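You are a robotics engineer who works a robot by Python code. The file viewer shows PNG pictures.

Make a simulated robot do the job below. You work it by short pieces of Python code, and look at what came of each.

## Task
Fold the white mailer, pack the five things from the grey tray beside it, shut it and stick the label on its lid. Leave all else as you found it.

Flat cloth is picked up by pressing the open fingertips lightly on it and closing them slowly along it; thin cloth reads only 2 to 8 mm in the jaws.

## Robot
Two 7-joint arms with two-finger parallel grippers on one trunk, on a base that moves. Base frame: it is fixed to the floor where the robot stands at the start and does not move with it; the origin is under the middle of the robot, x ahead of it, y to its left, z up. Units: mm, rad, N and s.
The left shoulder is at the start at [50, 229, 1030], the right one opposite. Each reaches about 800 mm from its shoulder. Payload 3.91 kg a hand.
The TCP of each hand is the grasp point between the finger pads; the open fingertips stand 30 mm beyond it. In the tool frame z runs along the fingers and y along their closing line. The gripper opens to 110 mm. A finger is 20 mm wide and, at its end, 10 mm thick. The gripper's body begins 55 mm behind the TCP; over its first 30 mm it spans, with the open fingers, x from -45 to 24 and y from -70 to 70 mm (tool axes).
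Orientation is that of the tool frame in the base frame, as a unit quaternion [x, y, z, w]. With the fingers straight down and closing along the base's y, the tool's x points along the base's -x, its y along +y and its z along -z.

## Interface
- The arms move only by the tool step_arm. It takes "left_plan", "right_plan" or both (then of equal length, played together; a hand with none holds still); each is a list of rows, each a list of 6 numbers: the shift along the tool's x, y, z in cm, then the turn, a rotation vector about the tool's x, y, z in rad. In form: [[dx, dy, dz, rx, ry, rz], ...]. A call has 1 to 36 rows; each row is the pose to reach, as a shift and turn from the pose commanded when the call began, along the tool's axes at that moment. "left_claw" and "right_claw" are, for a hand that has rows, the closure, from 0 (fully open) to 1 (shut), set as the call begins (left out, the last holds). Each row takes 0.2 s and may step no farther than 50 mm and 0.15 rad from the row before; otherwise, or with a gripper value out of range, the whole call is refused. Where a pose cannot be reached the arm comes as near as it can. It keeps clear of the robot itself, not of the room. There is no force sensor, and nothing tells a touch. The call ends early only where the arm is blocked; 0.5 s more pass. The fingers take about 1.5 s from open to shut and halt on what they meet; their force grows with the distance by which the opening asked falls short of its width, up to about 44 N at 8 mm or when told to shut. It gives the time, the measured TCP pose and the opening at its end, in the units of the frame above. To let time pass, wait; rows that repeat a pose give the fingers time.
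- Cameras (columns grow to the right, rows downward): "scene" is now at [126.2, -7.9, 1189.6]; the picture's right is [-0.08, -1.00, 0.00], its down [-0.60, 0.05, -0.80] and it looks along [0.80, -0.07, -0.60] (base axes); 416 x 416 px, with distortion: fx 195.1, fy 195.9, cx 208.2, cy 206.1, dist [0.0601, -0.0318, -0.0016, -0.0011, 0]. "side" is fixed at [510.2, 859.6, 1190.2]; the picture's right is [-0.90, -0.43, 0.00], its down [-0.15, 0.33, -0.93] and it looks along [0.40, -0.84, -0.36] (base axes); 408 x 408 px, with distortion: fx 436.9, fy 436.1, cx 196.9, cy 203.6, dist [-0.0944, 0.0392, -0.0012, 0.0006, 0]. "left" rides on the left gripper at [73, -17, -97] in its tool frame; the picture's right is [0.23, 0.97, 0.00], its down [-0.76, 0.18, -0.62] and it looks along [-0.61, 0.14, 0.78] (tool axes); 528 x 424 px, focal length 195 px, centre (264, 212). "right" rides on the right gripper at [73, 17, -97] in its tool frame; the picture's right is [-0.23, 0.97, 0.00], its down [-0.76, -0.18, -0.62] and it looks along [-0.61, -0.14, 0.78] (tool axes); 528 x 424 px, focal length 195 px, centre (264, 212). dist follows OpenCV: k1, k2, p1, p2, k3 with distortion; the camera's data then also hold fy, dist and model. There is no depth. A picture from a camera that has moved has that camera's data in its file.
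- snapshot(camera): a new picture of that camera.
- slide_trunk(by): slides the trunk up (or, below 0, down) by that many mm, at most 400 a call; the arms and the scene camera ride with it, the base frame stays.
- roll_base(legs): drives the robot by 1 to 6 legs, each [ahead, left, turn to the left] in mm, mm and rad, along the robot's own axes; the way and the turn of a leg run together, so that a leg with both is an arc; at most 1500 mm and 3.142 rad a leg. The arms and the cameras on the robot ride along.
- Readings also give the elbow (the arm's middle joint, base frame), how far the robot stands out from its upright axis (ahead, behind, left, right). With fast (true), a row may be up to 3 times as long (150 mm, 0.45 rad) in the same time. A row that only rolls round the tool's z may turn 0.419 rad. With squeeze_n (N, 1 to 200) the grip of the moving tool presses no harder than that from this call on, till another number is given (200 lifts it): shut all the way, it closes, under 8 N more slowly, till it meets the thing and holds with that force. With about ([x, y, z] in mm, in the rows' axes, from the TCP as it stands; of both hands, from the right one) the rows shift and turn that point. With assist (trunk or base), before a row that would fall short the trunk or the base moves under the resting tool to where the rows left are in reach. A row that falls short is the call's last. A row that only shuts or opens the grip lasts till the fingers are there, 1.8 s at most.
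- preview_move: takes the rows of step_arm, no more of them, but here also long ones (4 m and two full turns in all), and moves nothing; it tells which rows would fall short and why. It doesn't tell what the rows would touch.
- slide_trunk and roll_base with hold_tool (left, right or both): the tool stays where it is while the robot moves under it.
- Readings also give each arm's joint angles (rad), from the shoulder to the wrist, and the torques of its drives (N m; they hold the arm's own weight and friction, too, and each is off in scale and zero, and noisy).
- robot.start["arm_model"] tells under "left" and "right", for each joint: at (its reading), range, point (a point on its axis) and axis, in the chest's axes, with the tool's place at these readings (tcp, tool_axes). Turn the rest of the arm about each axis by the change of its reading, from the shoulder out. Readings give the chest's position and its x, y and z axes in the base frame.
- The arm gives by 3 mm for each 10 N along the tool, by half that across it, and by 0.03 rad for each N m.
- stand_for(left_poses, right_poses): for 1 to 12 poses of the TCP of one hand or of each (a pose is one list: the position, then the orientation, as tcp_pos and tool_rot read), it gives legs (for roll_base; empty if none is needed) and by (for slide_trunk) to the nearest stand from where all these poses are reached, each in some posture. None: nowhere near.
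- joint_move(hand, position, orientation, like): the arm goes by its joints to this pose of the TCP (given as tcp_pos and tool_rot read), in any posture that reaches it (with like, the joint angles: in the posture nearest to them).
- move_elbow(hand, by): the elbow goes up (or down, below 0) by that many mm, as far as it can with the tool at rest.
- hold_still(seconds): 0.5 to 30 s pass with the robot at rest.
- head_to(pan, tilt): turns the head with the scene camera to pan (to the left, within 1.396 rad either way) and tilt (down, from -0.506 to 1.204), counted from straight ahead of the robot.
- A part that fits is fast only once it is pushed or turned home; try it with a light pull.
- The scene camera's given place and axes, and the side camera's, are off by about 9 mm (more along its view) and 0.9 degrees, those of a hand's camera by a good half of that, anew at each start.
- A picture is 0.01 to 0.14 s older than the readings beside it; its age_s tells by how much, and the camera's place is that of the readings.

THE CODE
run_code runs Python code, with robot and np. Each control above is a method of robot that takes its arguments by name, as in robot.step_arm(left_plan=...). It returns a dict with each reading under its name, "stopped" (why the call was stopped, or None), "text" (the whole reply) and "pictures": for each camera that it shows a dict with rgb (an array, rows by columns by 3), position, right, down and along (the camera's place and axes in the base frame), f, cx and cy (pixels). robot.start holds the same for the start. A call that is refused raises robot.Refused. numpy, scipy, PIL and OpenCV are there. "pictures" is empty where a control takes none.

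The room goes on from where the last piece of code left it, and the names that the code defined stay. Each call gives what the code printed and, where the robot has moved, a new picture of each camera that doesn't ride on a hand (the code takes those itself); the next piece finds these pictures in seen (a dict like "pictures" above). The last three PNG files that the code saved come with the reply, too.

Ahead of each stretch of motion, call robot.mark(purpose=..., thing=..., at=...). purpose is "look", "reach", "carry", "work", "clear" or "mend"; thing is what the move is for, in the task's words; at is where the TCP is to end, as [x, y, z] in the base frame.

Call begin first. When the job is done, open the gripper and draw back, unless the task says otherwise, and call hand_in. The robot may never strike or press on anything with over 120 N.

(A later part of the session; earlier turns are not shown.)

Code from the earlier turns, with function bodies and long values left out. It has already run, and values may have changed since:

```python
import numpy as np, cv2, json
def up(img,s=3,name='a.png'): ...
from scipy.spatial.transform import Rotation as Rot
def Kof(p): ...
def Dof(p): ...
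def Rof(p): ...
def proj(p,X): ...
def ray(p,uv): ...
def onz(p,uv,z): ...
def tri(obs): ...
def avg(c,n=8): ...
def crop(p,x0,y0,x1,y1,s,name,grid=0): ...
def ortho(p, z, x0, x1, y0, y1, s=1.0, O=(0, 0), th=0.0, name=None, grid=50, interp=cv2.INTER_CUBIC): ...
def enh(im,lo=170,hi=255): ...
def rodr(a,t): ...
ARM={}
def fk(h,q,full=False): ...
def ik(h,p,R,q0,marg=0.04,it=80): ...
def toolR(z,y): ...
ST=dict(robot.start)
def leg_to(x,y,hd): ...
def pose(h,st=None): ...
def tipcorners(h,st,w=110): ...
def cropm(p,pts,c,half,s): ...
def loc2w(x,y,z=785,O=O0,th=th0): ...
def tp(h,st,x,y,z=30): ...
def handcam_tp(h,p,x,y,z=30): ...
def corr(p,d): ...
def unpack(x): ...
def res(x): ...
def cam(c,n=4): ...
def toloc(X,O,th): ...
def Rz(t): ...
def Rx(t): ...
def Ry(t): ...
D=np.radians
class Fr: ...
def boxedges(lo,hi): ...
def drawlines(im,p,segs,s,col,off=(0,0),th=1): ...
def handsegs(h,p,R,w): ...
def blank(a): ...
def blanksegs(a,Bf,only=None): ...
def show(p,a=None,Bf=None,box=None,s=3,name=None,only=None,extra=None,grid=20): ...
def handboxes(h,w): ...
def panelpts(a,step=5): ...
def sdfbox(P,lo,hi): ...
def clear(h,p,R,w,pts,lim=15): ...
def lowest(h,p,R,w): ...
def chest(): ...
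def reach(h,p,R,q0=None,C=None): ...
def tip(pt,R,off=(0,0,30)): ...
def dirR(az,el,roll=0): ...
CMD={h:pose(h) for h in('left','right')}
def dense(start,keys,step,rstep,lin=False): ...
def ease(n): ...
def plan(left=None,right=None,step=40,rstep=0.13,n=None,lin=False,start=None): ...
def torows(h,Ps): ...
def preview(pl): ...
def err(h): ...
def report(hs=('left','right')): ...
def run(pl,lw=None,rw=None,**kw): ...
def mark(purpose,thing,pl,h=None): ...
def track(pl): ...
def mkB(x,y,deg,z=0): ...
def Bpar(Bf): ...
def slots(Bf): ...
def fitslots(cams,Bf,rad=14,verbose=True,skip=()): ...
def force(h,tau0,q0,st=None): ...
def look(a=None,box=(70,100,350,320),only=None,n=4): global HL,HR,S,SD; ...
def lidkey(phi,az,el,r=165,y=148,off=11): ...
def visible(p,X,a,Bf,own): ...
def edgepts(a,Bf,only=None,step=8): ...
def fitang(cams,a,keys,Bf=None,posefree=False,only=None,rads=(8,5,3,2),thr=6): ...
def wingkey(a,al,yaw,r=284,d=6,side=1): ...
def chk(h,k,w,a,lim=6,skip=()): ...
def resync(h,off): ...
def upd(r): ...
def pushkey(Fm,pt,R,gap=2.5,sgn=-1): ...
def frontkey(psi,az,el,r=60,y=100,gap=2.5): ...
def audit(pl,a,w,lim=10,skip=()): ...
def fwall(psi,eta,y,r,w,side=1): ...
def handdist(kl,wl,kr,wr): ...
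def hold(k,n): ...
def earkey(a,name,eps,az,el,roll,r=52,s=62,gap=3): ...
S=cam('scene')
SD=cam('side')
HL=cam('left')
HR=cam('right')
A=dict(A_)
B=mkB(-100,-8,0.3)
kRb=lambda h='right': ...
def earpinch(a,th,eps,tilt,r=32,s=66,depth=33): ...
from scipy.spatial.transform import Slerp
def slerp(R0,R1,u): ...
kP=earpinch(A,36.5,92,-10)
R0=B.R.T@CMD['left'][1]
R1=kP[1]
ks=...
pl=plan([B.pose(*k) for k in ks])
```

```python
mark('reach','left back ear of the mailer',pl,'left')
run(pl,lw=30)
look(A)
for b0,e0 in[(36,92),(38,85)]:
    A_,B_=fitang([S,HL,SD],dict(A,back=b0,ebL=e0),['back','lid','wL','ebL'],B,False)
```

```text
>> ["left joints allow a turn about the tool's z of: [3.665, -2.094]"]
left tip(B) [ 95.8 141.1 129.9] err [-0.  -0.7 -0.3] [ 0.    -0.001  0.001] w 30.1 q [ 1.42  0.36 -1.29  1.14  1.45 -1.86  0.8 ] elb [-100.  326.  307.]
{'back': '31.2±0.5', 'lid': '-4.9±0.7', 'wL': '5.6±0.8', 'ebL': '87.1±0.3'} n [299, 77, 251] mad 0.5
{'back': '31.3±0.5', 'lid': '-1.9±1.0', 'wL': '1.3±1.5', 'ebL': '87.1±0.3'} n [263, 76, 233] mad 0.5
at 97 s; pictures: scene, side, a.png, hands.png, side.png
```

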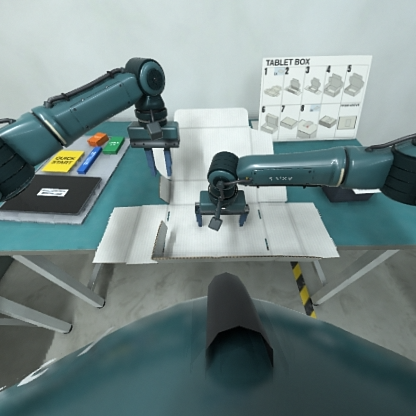

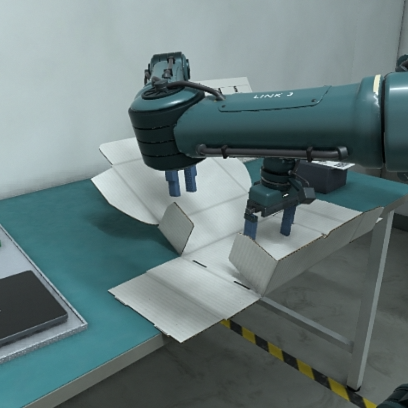

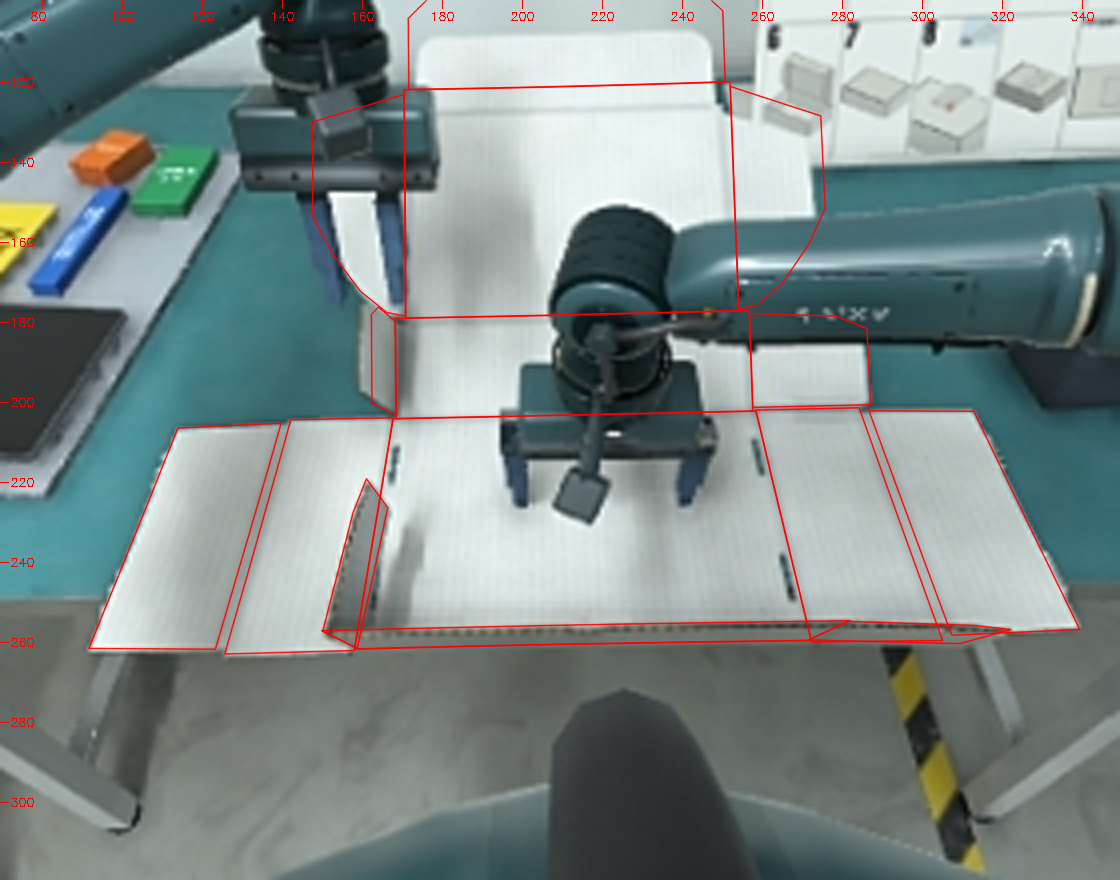

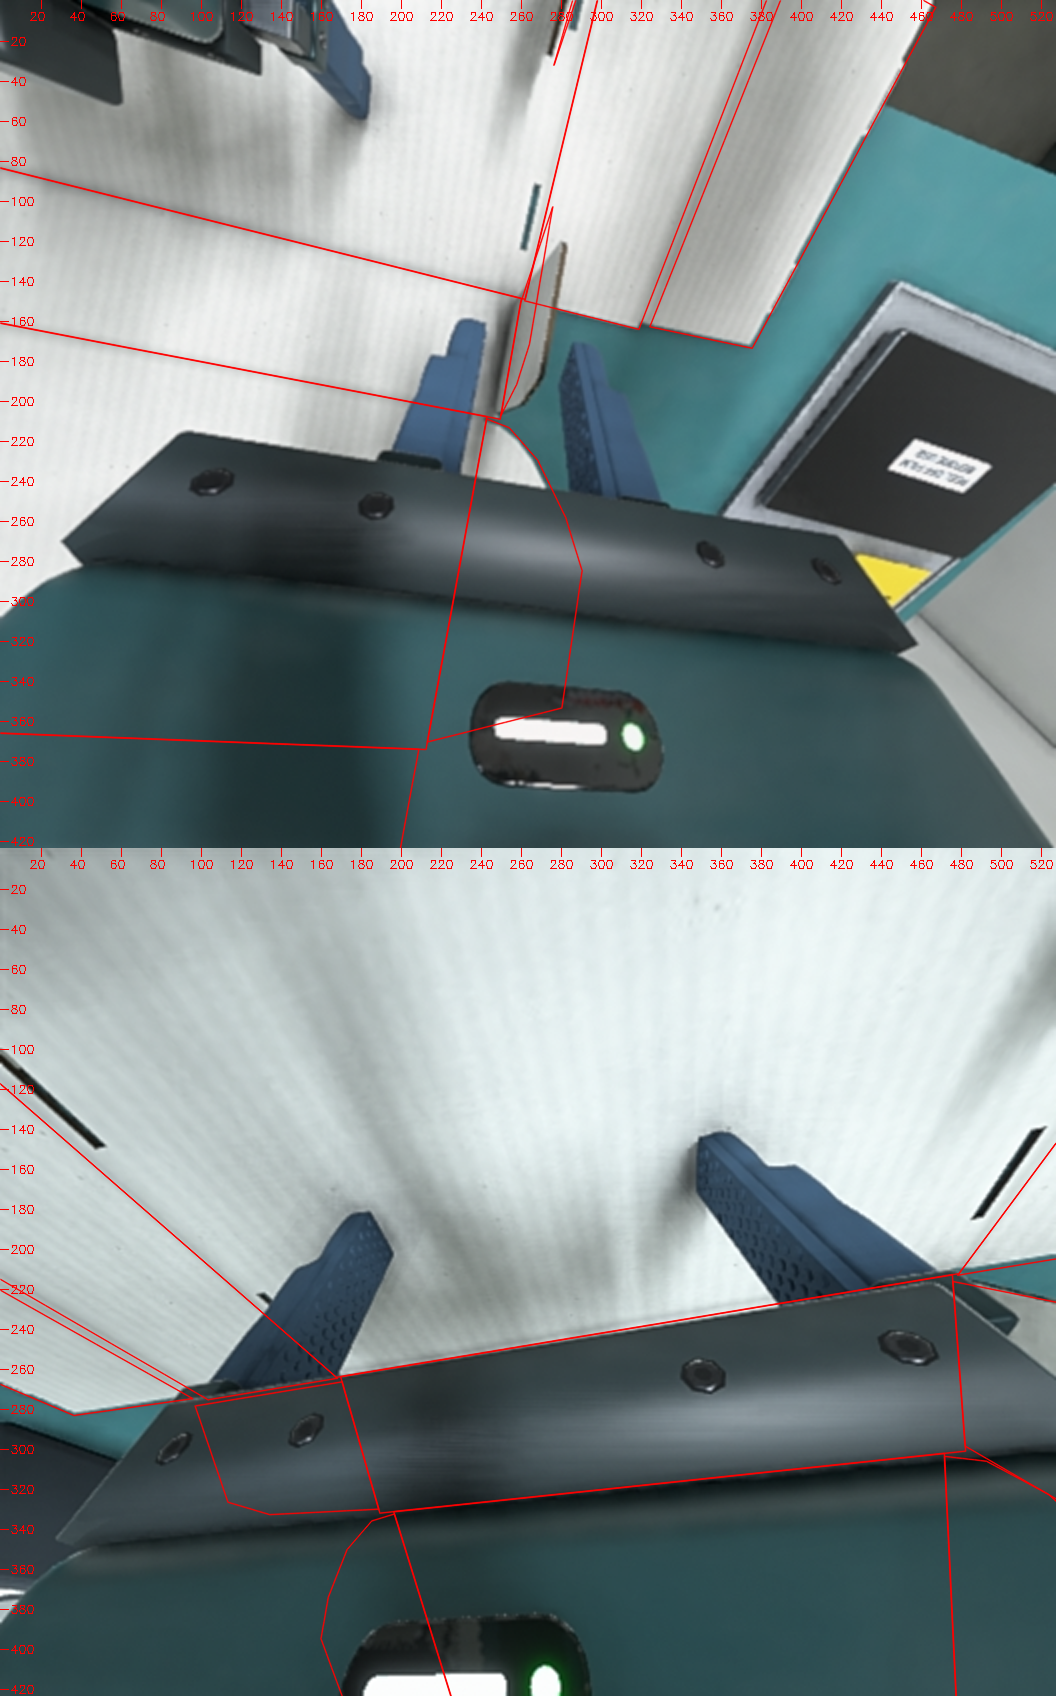

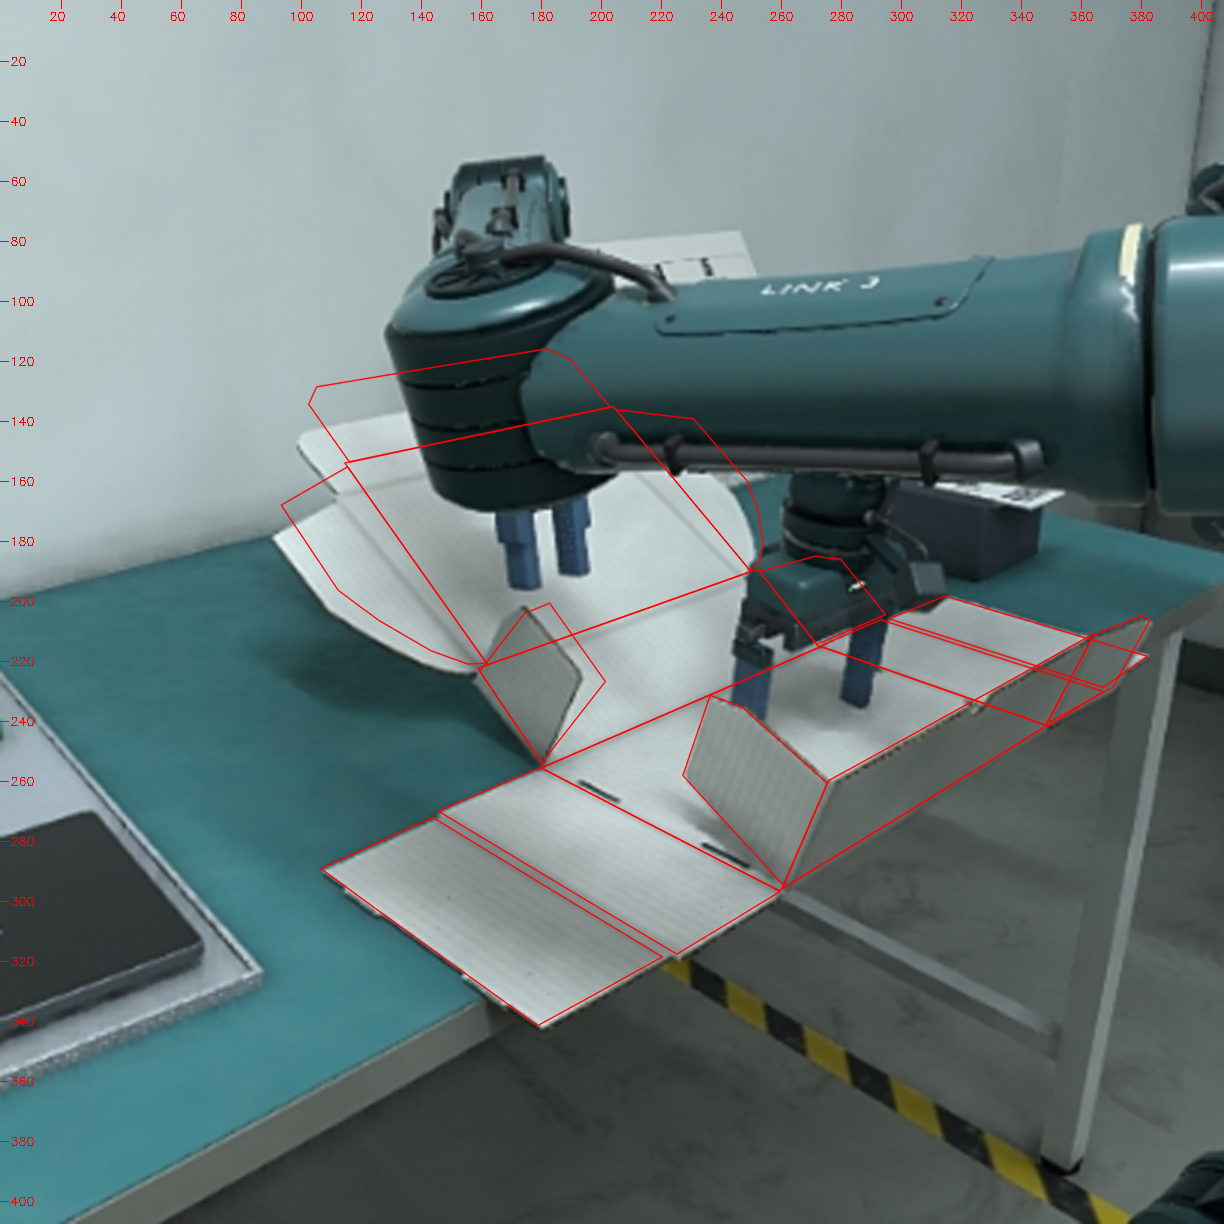

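```python
A_,B_=fitang([S,HL,SD],dict(A,back=29,ebL=87,lid=-2),['back','lid','tuck','wL','ebL','front','efL'],B,True)
A=dict(A_);B=B_
show(SD,A,B,(80,120,300,340),5,'side.png');show(HL,A,B,(150,0,400,260),4,'hands.png')
th0=A['back'];e0=A['ebL']
kP=earpinch(A,th0,e0,-14)
pl=plan([B.pose(kP[0]-kP[1][:,2]*62,kP[1]),B.pose(*kP)+(25,)]);print(len(pl['left']))
for p,R in pl['left']:
    k=(B.l(p),B.R.T@R);print((k[0]+30*k[1][:,2]).round(),chk('left',k,20,A,12)[1][:3])
preview(pl)
```

```text
{'back': '29.7±0.5', 'lid': '-2.6±0.8', 'tuck': '-0.9±1.6', 'wL': '5.2±1.0', 'ebL': '86.4±0.4', 'front': '72.2±0.3', 'efL': '98.2±0.3', 'x': '-101.7±0.3', 'y': '-9.1±0.3', 'th': '0.4±0.1'} n [303, 78, 256] mad 0.28
4
[101. 151. 103.] [(9.8, 'ebL', 'f+'), (10.2, 'ebL', 'f-')]
[100. 151.  80.] [(9.0, 'ebL', 'F-'), (9.0, 'ebL', 'f-'), (11.0, 'ebL', 'F+')]
[ 95. 150.  59.] [(8.7, 'ebL', 'F-'), (8.7, 'ebL', 'f-'), (11.3, 'ebL', 'F+')]
[ 86. 148.  41.] [(8.6, 'ebL', 'rail'), (10.0, 'ebL', 'F+'), (10.0, 'ebL', 'F-')]
preview 4 rows: every row is in reach
at 97 s; pictures: scene, side, side.png, hands.png
```

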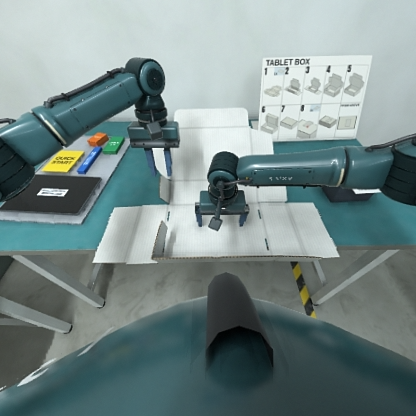

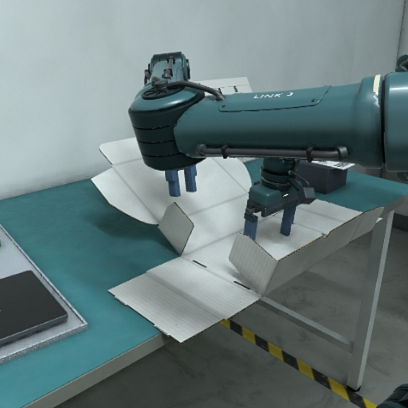

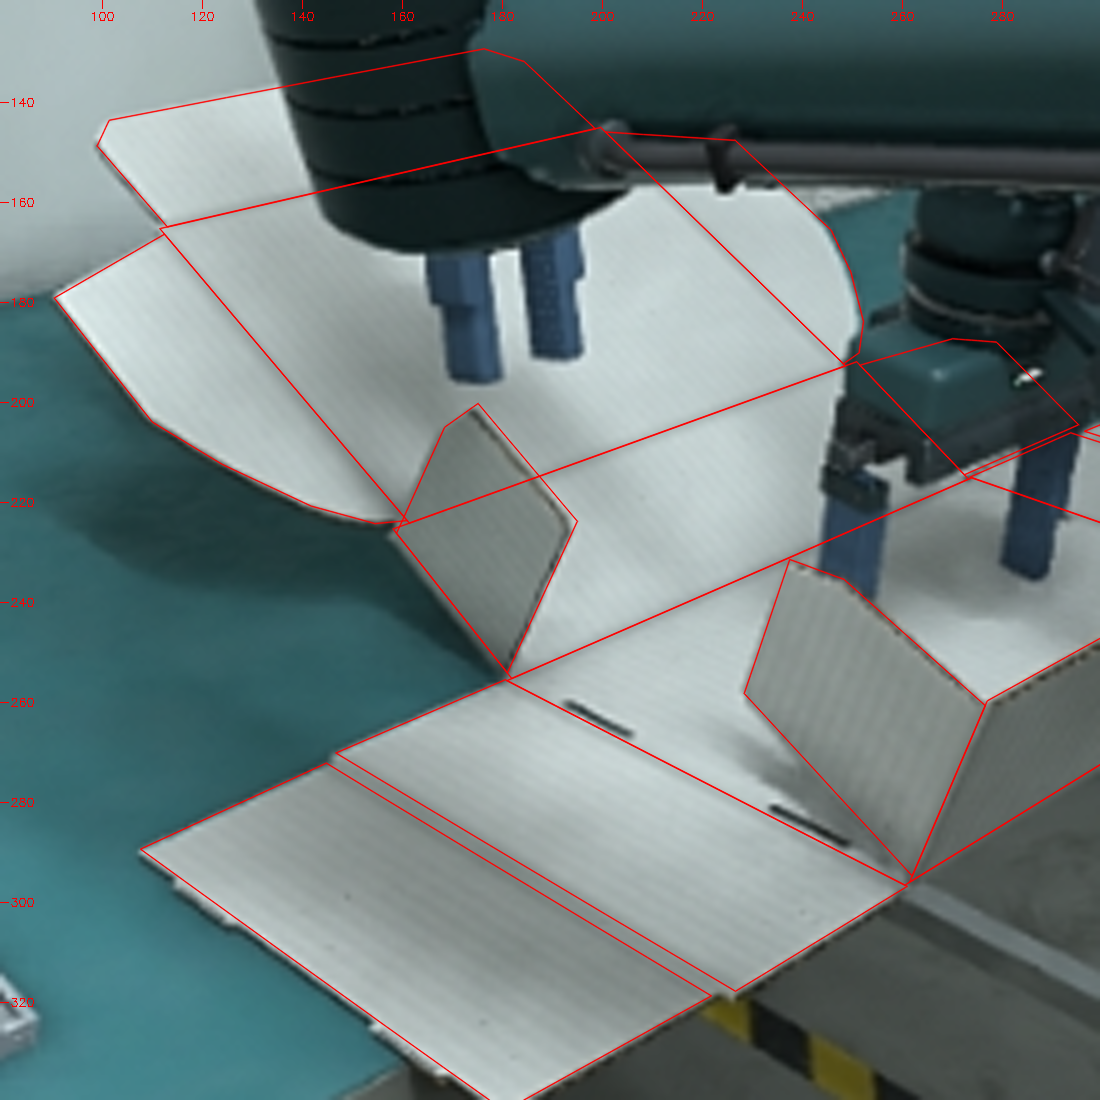

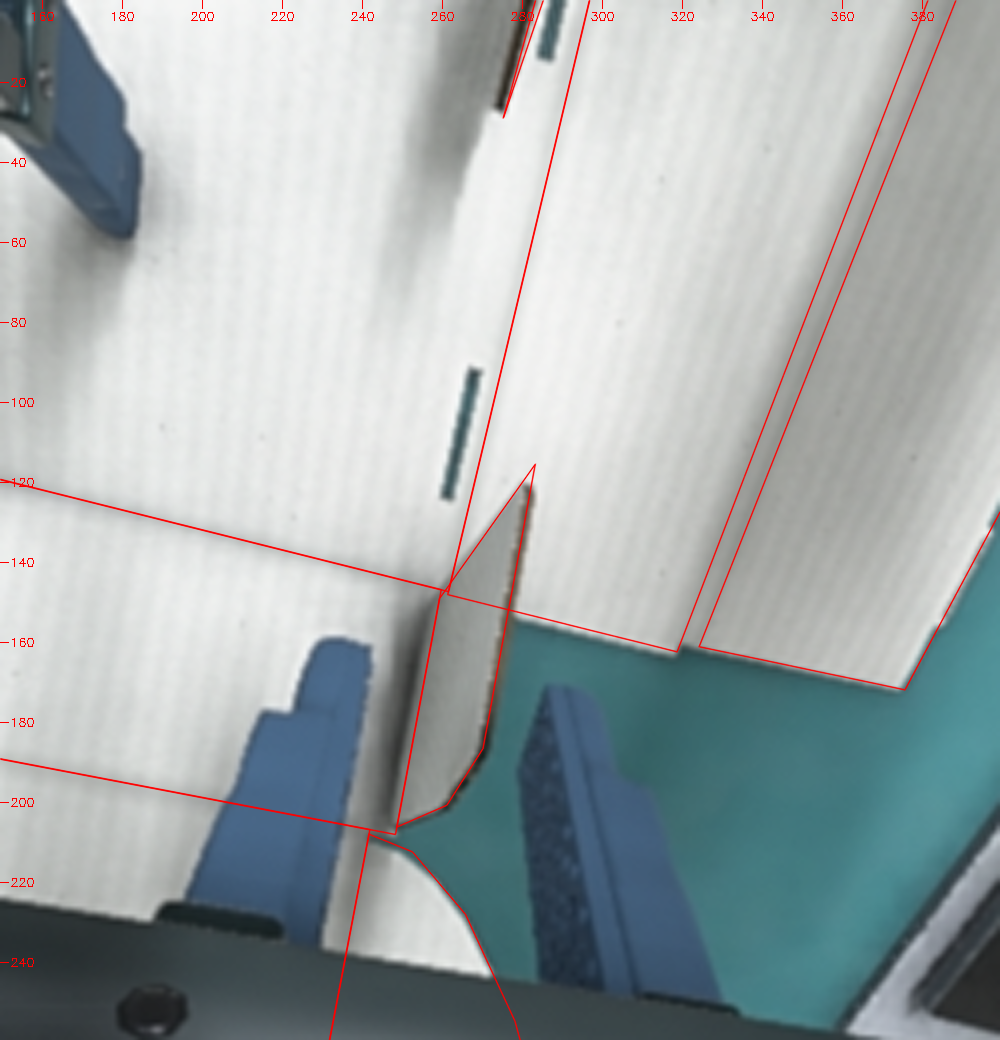

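```python
pl=plan([B.pose(kP[0]-kP[1][:,2]*70,kP[1]),B.pose(*kP)+(25,)])
mark('reach','left back ear of the mailer',pl,'left')
run(pl,lw=0,squeeze_n=10)
if ST['left_width']>4: run({'left':hold(CMD['left'],1)},lw=0,squeeze_n=10)
ks=[earpinch(A,th,eps,tl) for th,eps,tl in[(40,89,-12),(52,92,-9),(65,96,-6),(78,99,-3)]]
pl=plan([B.pose(*k)+(12,) for k in ks]);print(len(pl['left']))
if ST['left_width']<4.5:
    mark('work','back wall of the mailer',pl,'left')
    run(pl)
    look(dict(A,back=76,ebL=99,lid=-1))
    for b0 in (70,78):
        A_,B_=fitang([S,HL,HR,SD],dict(A,back=b0,ebL=99,lid=-1),['back','lid','tuck','wL','ebL'],B,True)
```

```text
>> ["left joints allow a turn about the tool's z of: [3.665, -2.269]"]
left tip(B) [ 83.  146.8  40.7] err [-3.  -1.3 -0.5] [-0.     0.006  0.001] w 8.7 q [ 1.27  0.38 -1.32  1.09  1.46 -1.72  0.66] elb [-106.  332.  264.]
>> ["left joints allow a turn about the tool's z of: [3.665, -2.269]"]
left tip(B) [ 84.7 148.7  41.2] err [-1.3  0.4  0. ] [0.004 0.005 0.003] w 2.6 q [ 1.27  0.38 -1.32  1.08  1.45 -1.72  0.66] elb [-104.  330.  262.]
6
>> ["left joints allow a turn about the tool's z of: [4.189, -1.92]"]
left tip(B) [ 40.7 137.4  15.9] err [0.4 0.9 3.9] [ 0.018 -0.012  0.004] w 3.0 q [ 1.18  0.51 -1.37  1.53  1.25 -1.62  1.16] elb [-127.  372.  245.]
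{'back': '53.2±1.3', 'lid': '19.0±1.5', 'tuck': '-7.5±2.4', 'wL': '2.1±4.4', 'ebL': '99.9±0.4', 'x': '-103.9±0.2', 'y': '-7.9±0.2', 'th': '1.4±0.1'} n [265, 34, 1, 163] mad 0.24
{'back': '74.0±1.4', 'lid': '-2.2±2.0', 'tuck': '-22.5±1.6', 'wL': '-50.6±4.8', 'ebL': '100.0±0.3', 'x': '-103.8±0.2', 'y': '-7.9±0.2', 'th': '1.4±0.1'} n [263, 40, 1, 153] mad 0.25
at 100 s; pictures: scene, side, a.png, hands.png, side.png
```

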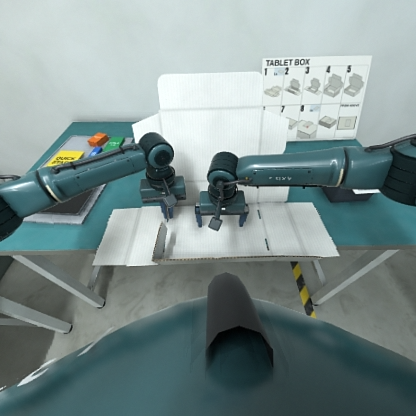

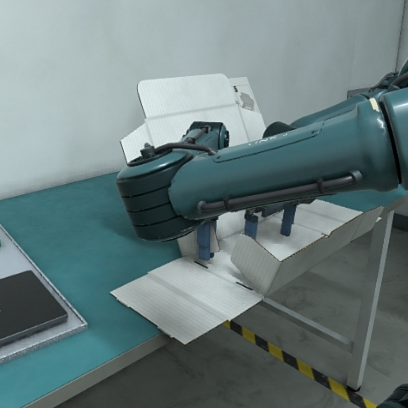

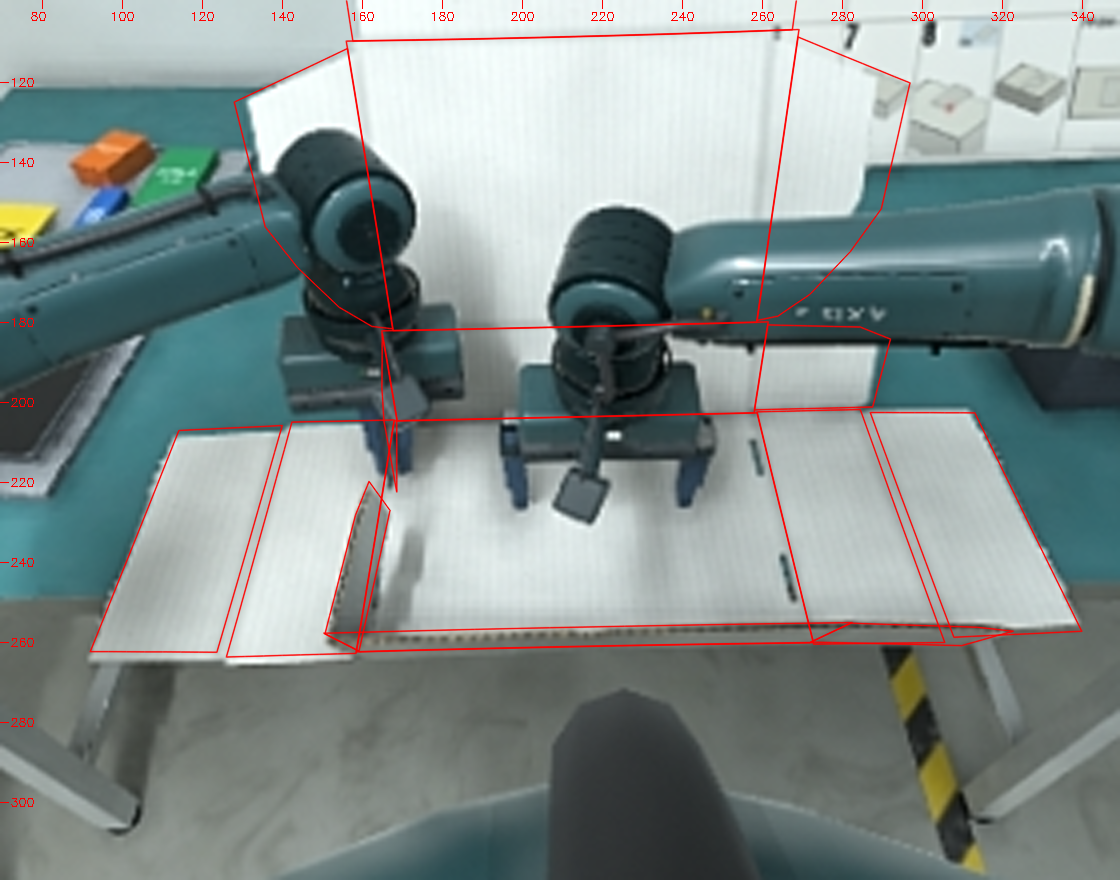

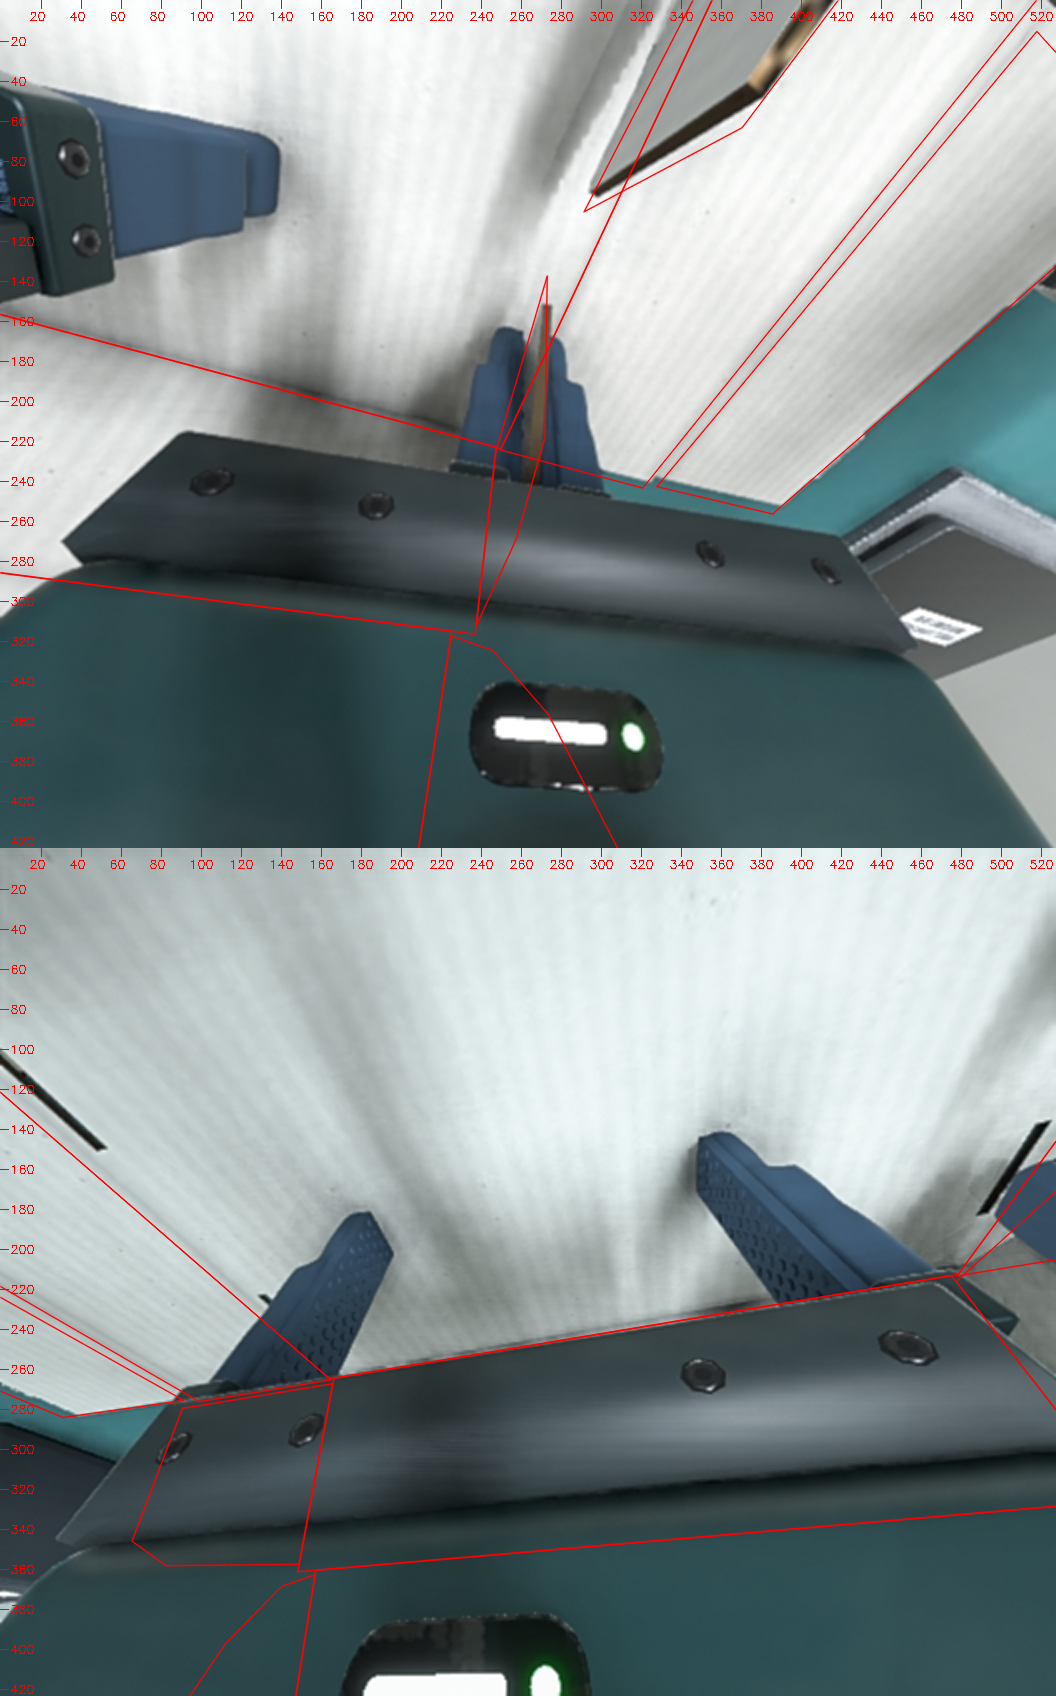

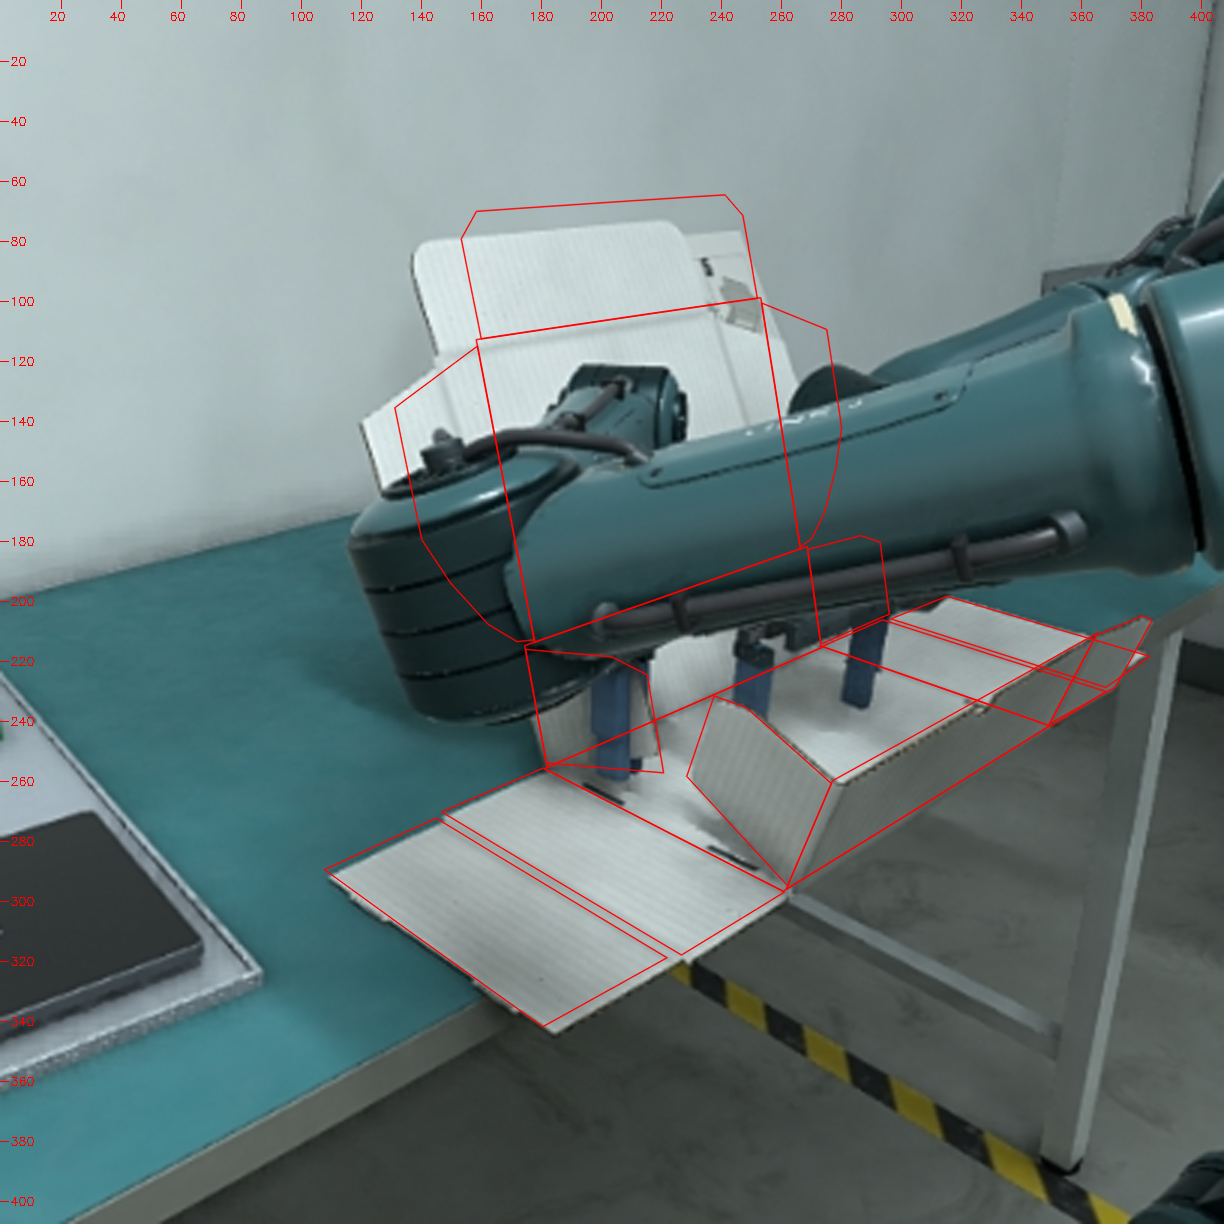

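```python
for b0 in (62,66):
    A_,B_=fitang([S,HL,SD],dict(A,back=b0,ebL=99,lid=-2,tuck=0,wL=6),['back','ebL'],mkB(-103.9,-7.9,1.4),True)
A=dict(A_);B=B_
show(SD,A,B,(100,50,320,350),4,'side.png');show(HL,A,B,(100,40,400,280),4,'hands.png');show(S,A,B,(70,60,350,280),4,'a.png')
report()
p,R=pose('left');Fm=blank(A)['ebL'][1]
for d in(30,0,-25,-55):print(d,(Fm.l(B.l(p+d*R[:,2]))-[99,145.5,0]).round(1))
```

```text
{'back': '66.2±0.2', 'ebL': '98.7±0.3', 'x': '-104.2±0.3', 'y': '-8.5±0.3', 'th': '1.3±0.1'} n [266, 35, 159] mad 0.31
{'back': '66.2±0.2', 'ebL': '98.6±0.3', 'x': '-104.2±0.2', 'y': '-8.5±0.3', 'th': '1.3±0.1'} n [266, 33, 159] mad 0.33
left tip(B) [ 45.5 136.1  15.9] err [0.4 0.9 3.9] [ 0.018 -0.012  0.004] w 3.0 q [ 1.18  0.51 -1.37  1.53  1.25 -1.62  1.16] elb [-118.  373.  245.]
right tip(B) [ 20.5 -19.7   0.3] err [1.1 0.7 3.7] [-0.001  0.005  0.006] w 110.2 q [ 1.38  0.3  -1.74  1.58 -1.86  1.33 -1.81] elb [-100. -293.  288.]
30 [-7.1 56.1  1. ]
0 [20.9 67.1  0.6]
-25 [44.1 76.2  0.3]
-55 [72.1 87.1 -0. ]
at 100 s; pictures: side.png, hands.png, a.png
```

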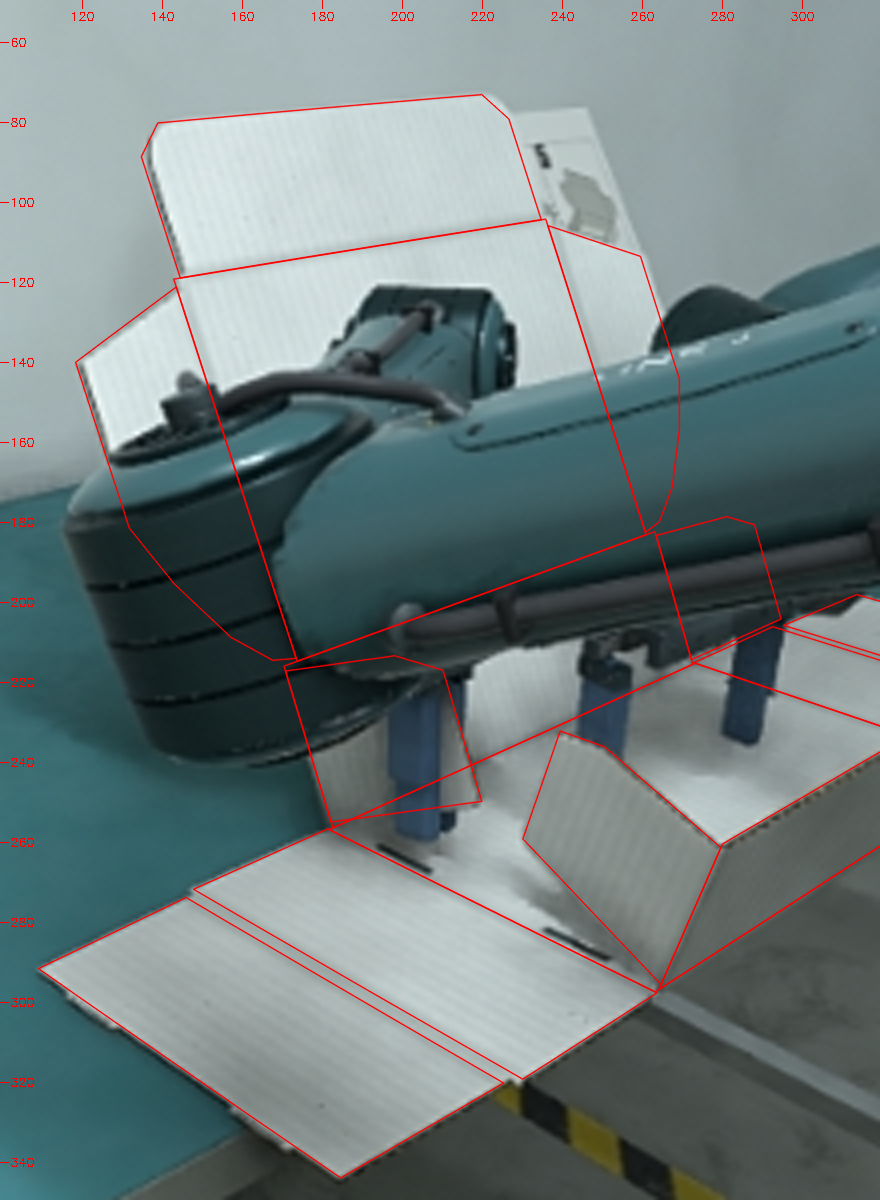

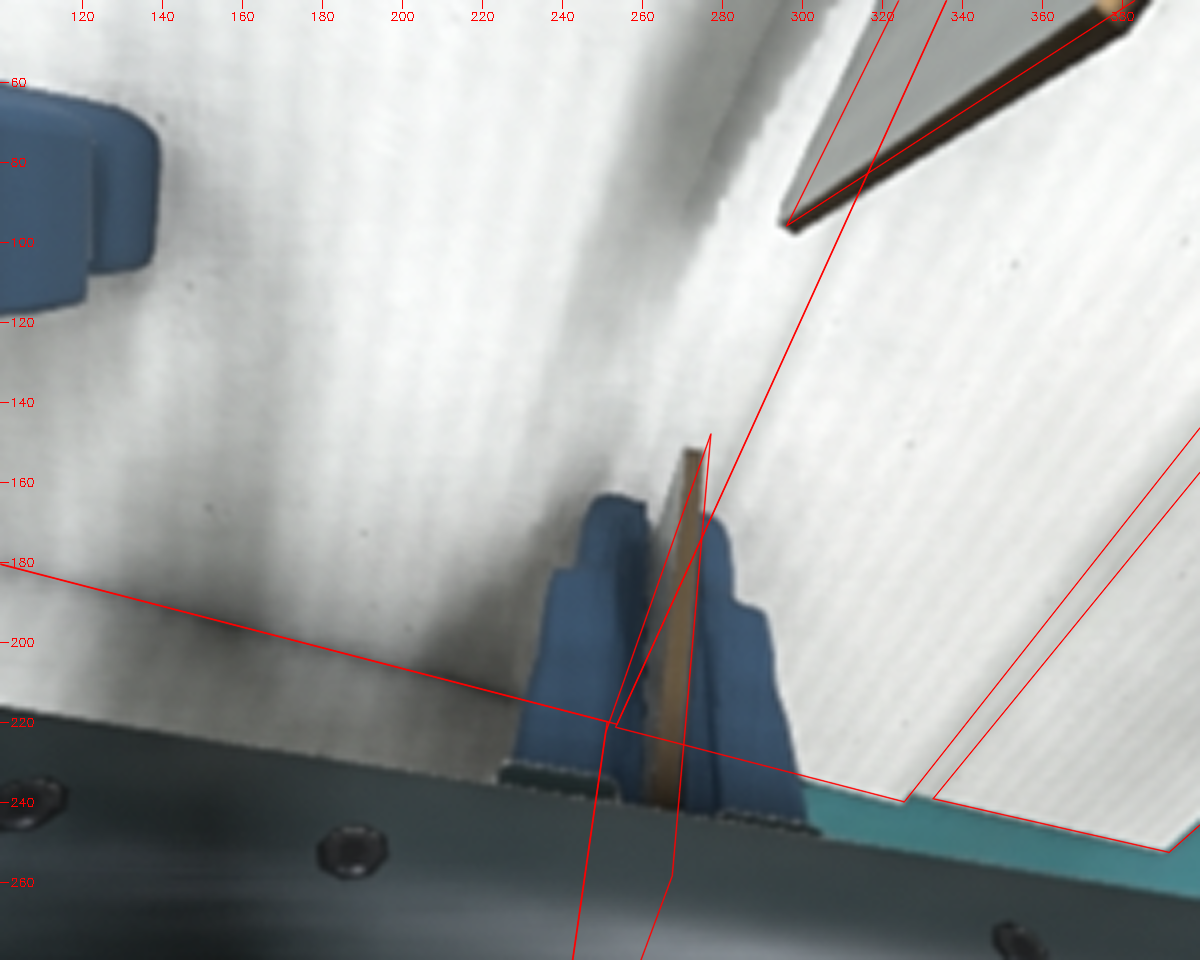

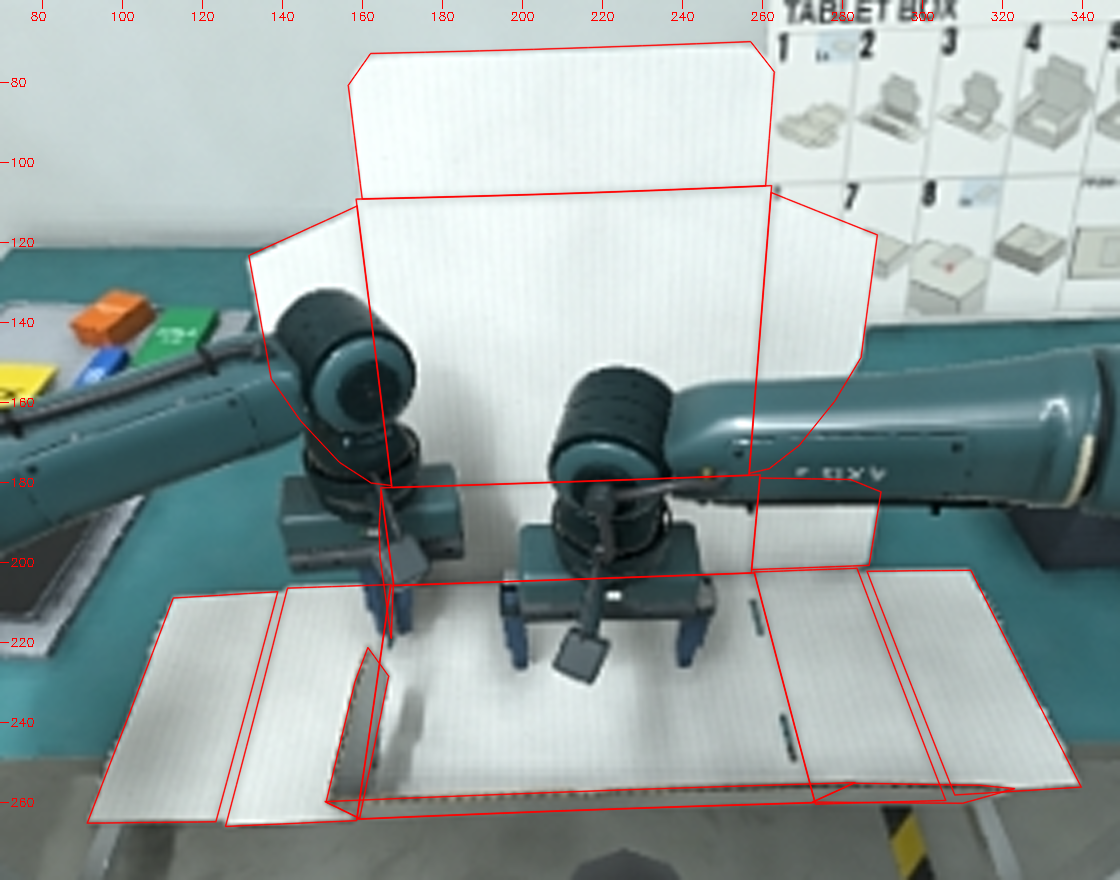

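```python
p,R=pose('left');Fm=blank(A)['ebL'][1];pe=Fm.l(B.l(p));Re=Fm.R.T@B.R.T@R
ze=Re[:,2].copy();ze[2]=0;Re=toolR(ze,[0,0,np.sign(Re[2,1])]);pe[2]=0
def inear(th,eps,rad):
    F=blank(dict(A,back=th,ebL=eps))['ebL'][1];return F.w(pe+rad*np.array([35,72,0])/80),F.R@Re
ks=[]
for th,eps,rad in[(71,100,5),(77,103,9),(82,106,9),(84,106,9)]:
    k=inear(th,eps,rad);a=dict(A,back=th,ebL=eps);ks.append(k)
    print(th,(k[0]+30*k[1][:,2]).round(1),k[1][:,2].round(2),chk('left',k,3,a,20,skip=('ebL','base','oL')),chk('left',k,3,dict(a,front=90),20,skip=('ebL','base','oL'))[1],handdist(k,3,kRb(),110))
pl=plan([B.pose(*k)+(8,) for k in ks]);print(len(pl['left']));track(pl)
```

```text
71 [ 41.  135.   14.8] [ 0.04  0.06 -1.  ] (('f-', 13.7), []) [] (21.8, 'rail', 'rail')
77 [ 37.3 131.1  11. ] [ 0.14  0.08 -0.99] (('f-', 8.9), []) [] (14.7, 'rail', 'rail')
82 [ 37.4 127.8   5.5] [ 0.22  0.1  -0.97] (('f-', 2.7), [(17.0, 'efL', 'rail'), (18.6, 'efL', 'house')]) [(15.0, 'efL', 'rail'), (15.1, 'efL', 'F+')] (8.4, 'rail', 'rail')
84 [ 37.3 127.8   3.3] [ 0.25  0.1  -0.96] (('f-', 0.3), [(13.3, 'efL', 'rail'), (13.8, 'efL', 'house')]) [(10.3, 'efL', 'rail'), (12.0, 'efL', 'F+'), (17.1, 'front', 'cam')] (8.0, 'house', 'rail')
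3
left own ik end [ 1.13  0.56 -1.45  1.79  0.91 -1.55  1.53] bad []
at 100 s; pictures: none, as the robot has not moved
```

```python
ks=[inear(*v) for v in[(71,99.5,5),(77,101,9),(83.5,102,9)]]
print([handdist(k,3,kRb(),110) for k in ks])
pl=plan([B.pose(*k)+(6,) for k in ks]);print(len(pl['left']))
mark('work','back wall of the mailer',pl,'left')
run(pl,lw=0,squeeze_n=2)
report(['right'])
look(dict(A,back=83,ebL=102,lid=-1))
for b0 in (78,83):
    A_,B_=fitang([S,HL,SD],dict(A,back=b0,ebL=102,lid=-1),['back','ebL'],B,True)
```

```text
[(22.7, 'rail', 'rail'), (18.4, 'rail', 'rail'), (15.6, 'rail', 'rail')]
4
>> ["left joints allow a turn about the tool's z of: [4.712, -2.443]"]
left tip(B) [ 35.5 131.8   5. ] err [-0.6 -0.5  1. ] [ 0.005  0.005 -0.001] w 3.0 q [ 1.12  0.59 -1.44  1.81  0.92 -1.53  1.44] elb [-136.  392.  234.]
right tip(B) [ 20.2 -19.3   0.2] err [0.9 1.1 3.7] [-0.002  0.007  0.008] w 110.2 q [ 1.38  0.3  -1.74  1.58 -1.86  1.33 -1.8 ] elb [-100. -293.  288.]
{'back': '81.2±0.2', 'ebL': '103.2±0.4', 'x': '-104.8±0.3', 'y': '-8.8±0.4', 'th': '1.8±0.1'} n [224, 20, 122] mad 0.4
{'back': '81.2±0.2', 'ebL': '103.1±0.5', 'x': '-104.8±0.3', 'y': '-8.9±0.3', 'th': '1.8±0.1'} n [224, 22, 121] mad 0.41
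at 101 s; pictures: scene, side, a.png, hands.png, side.png
```

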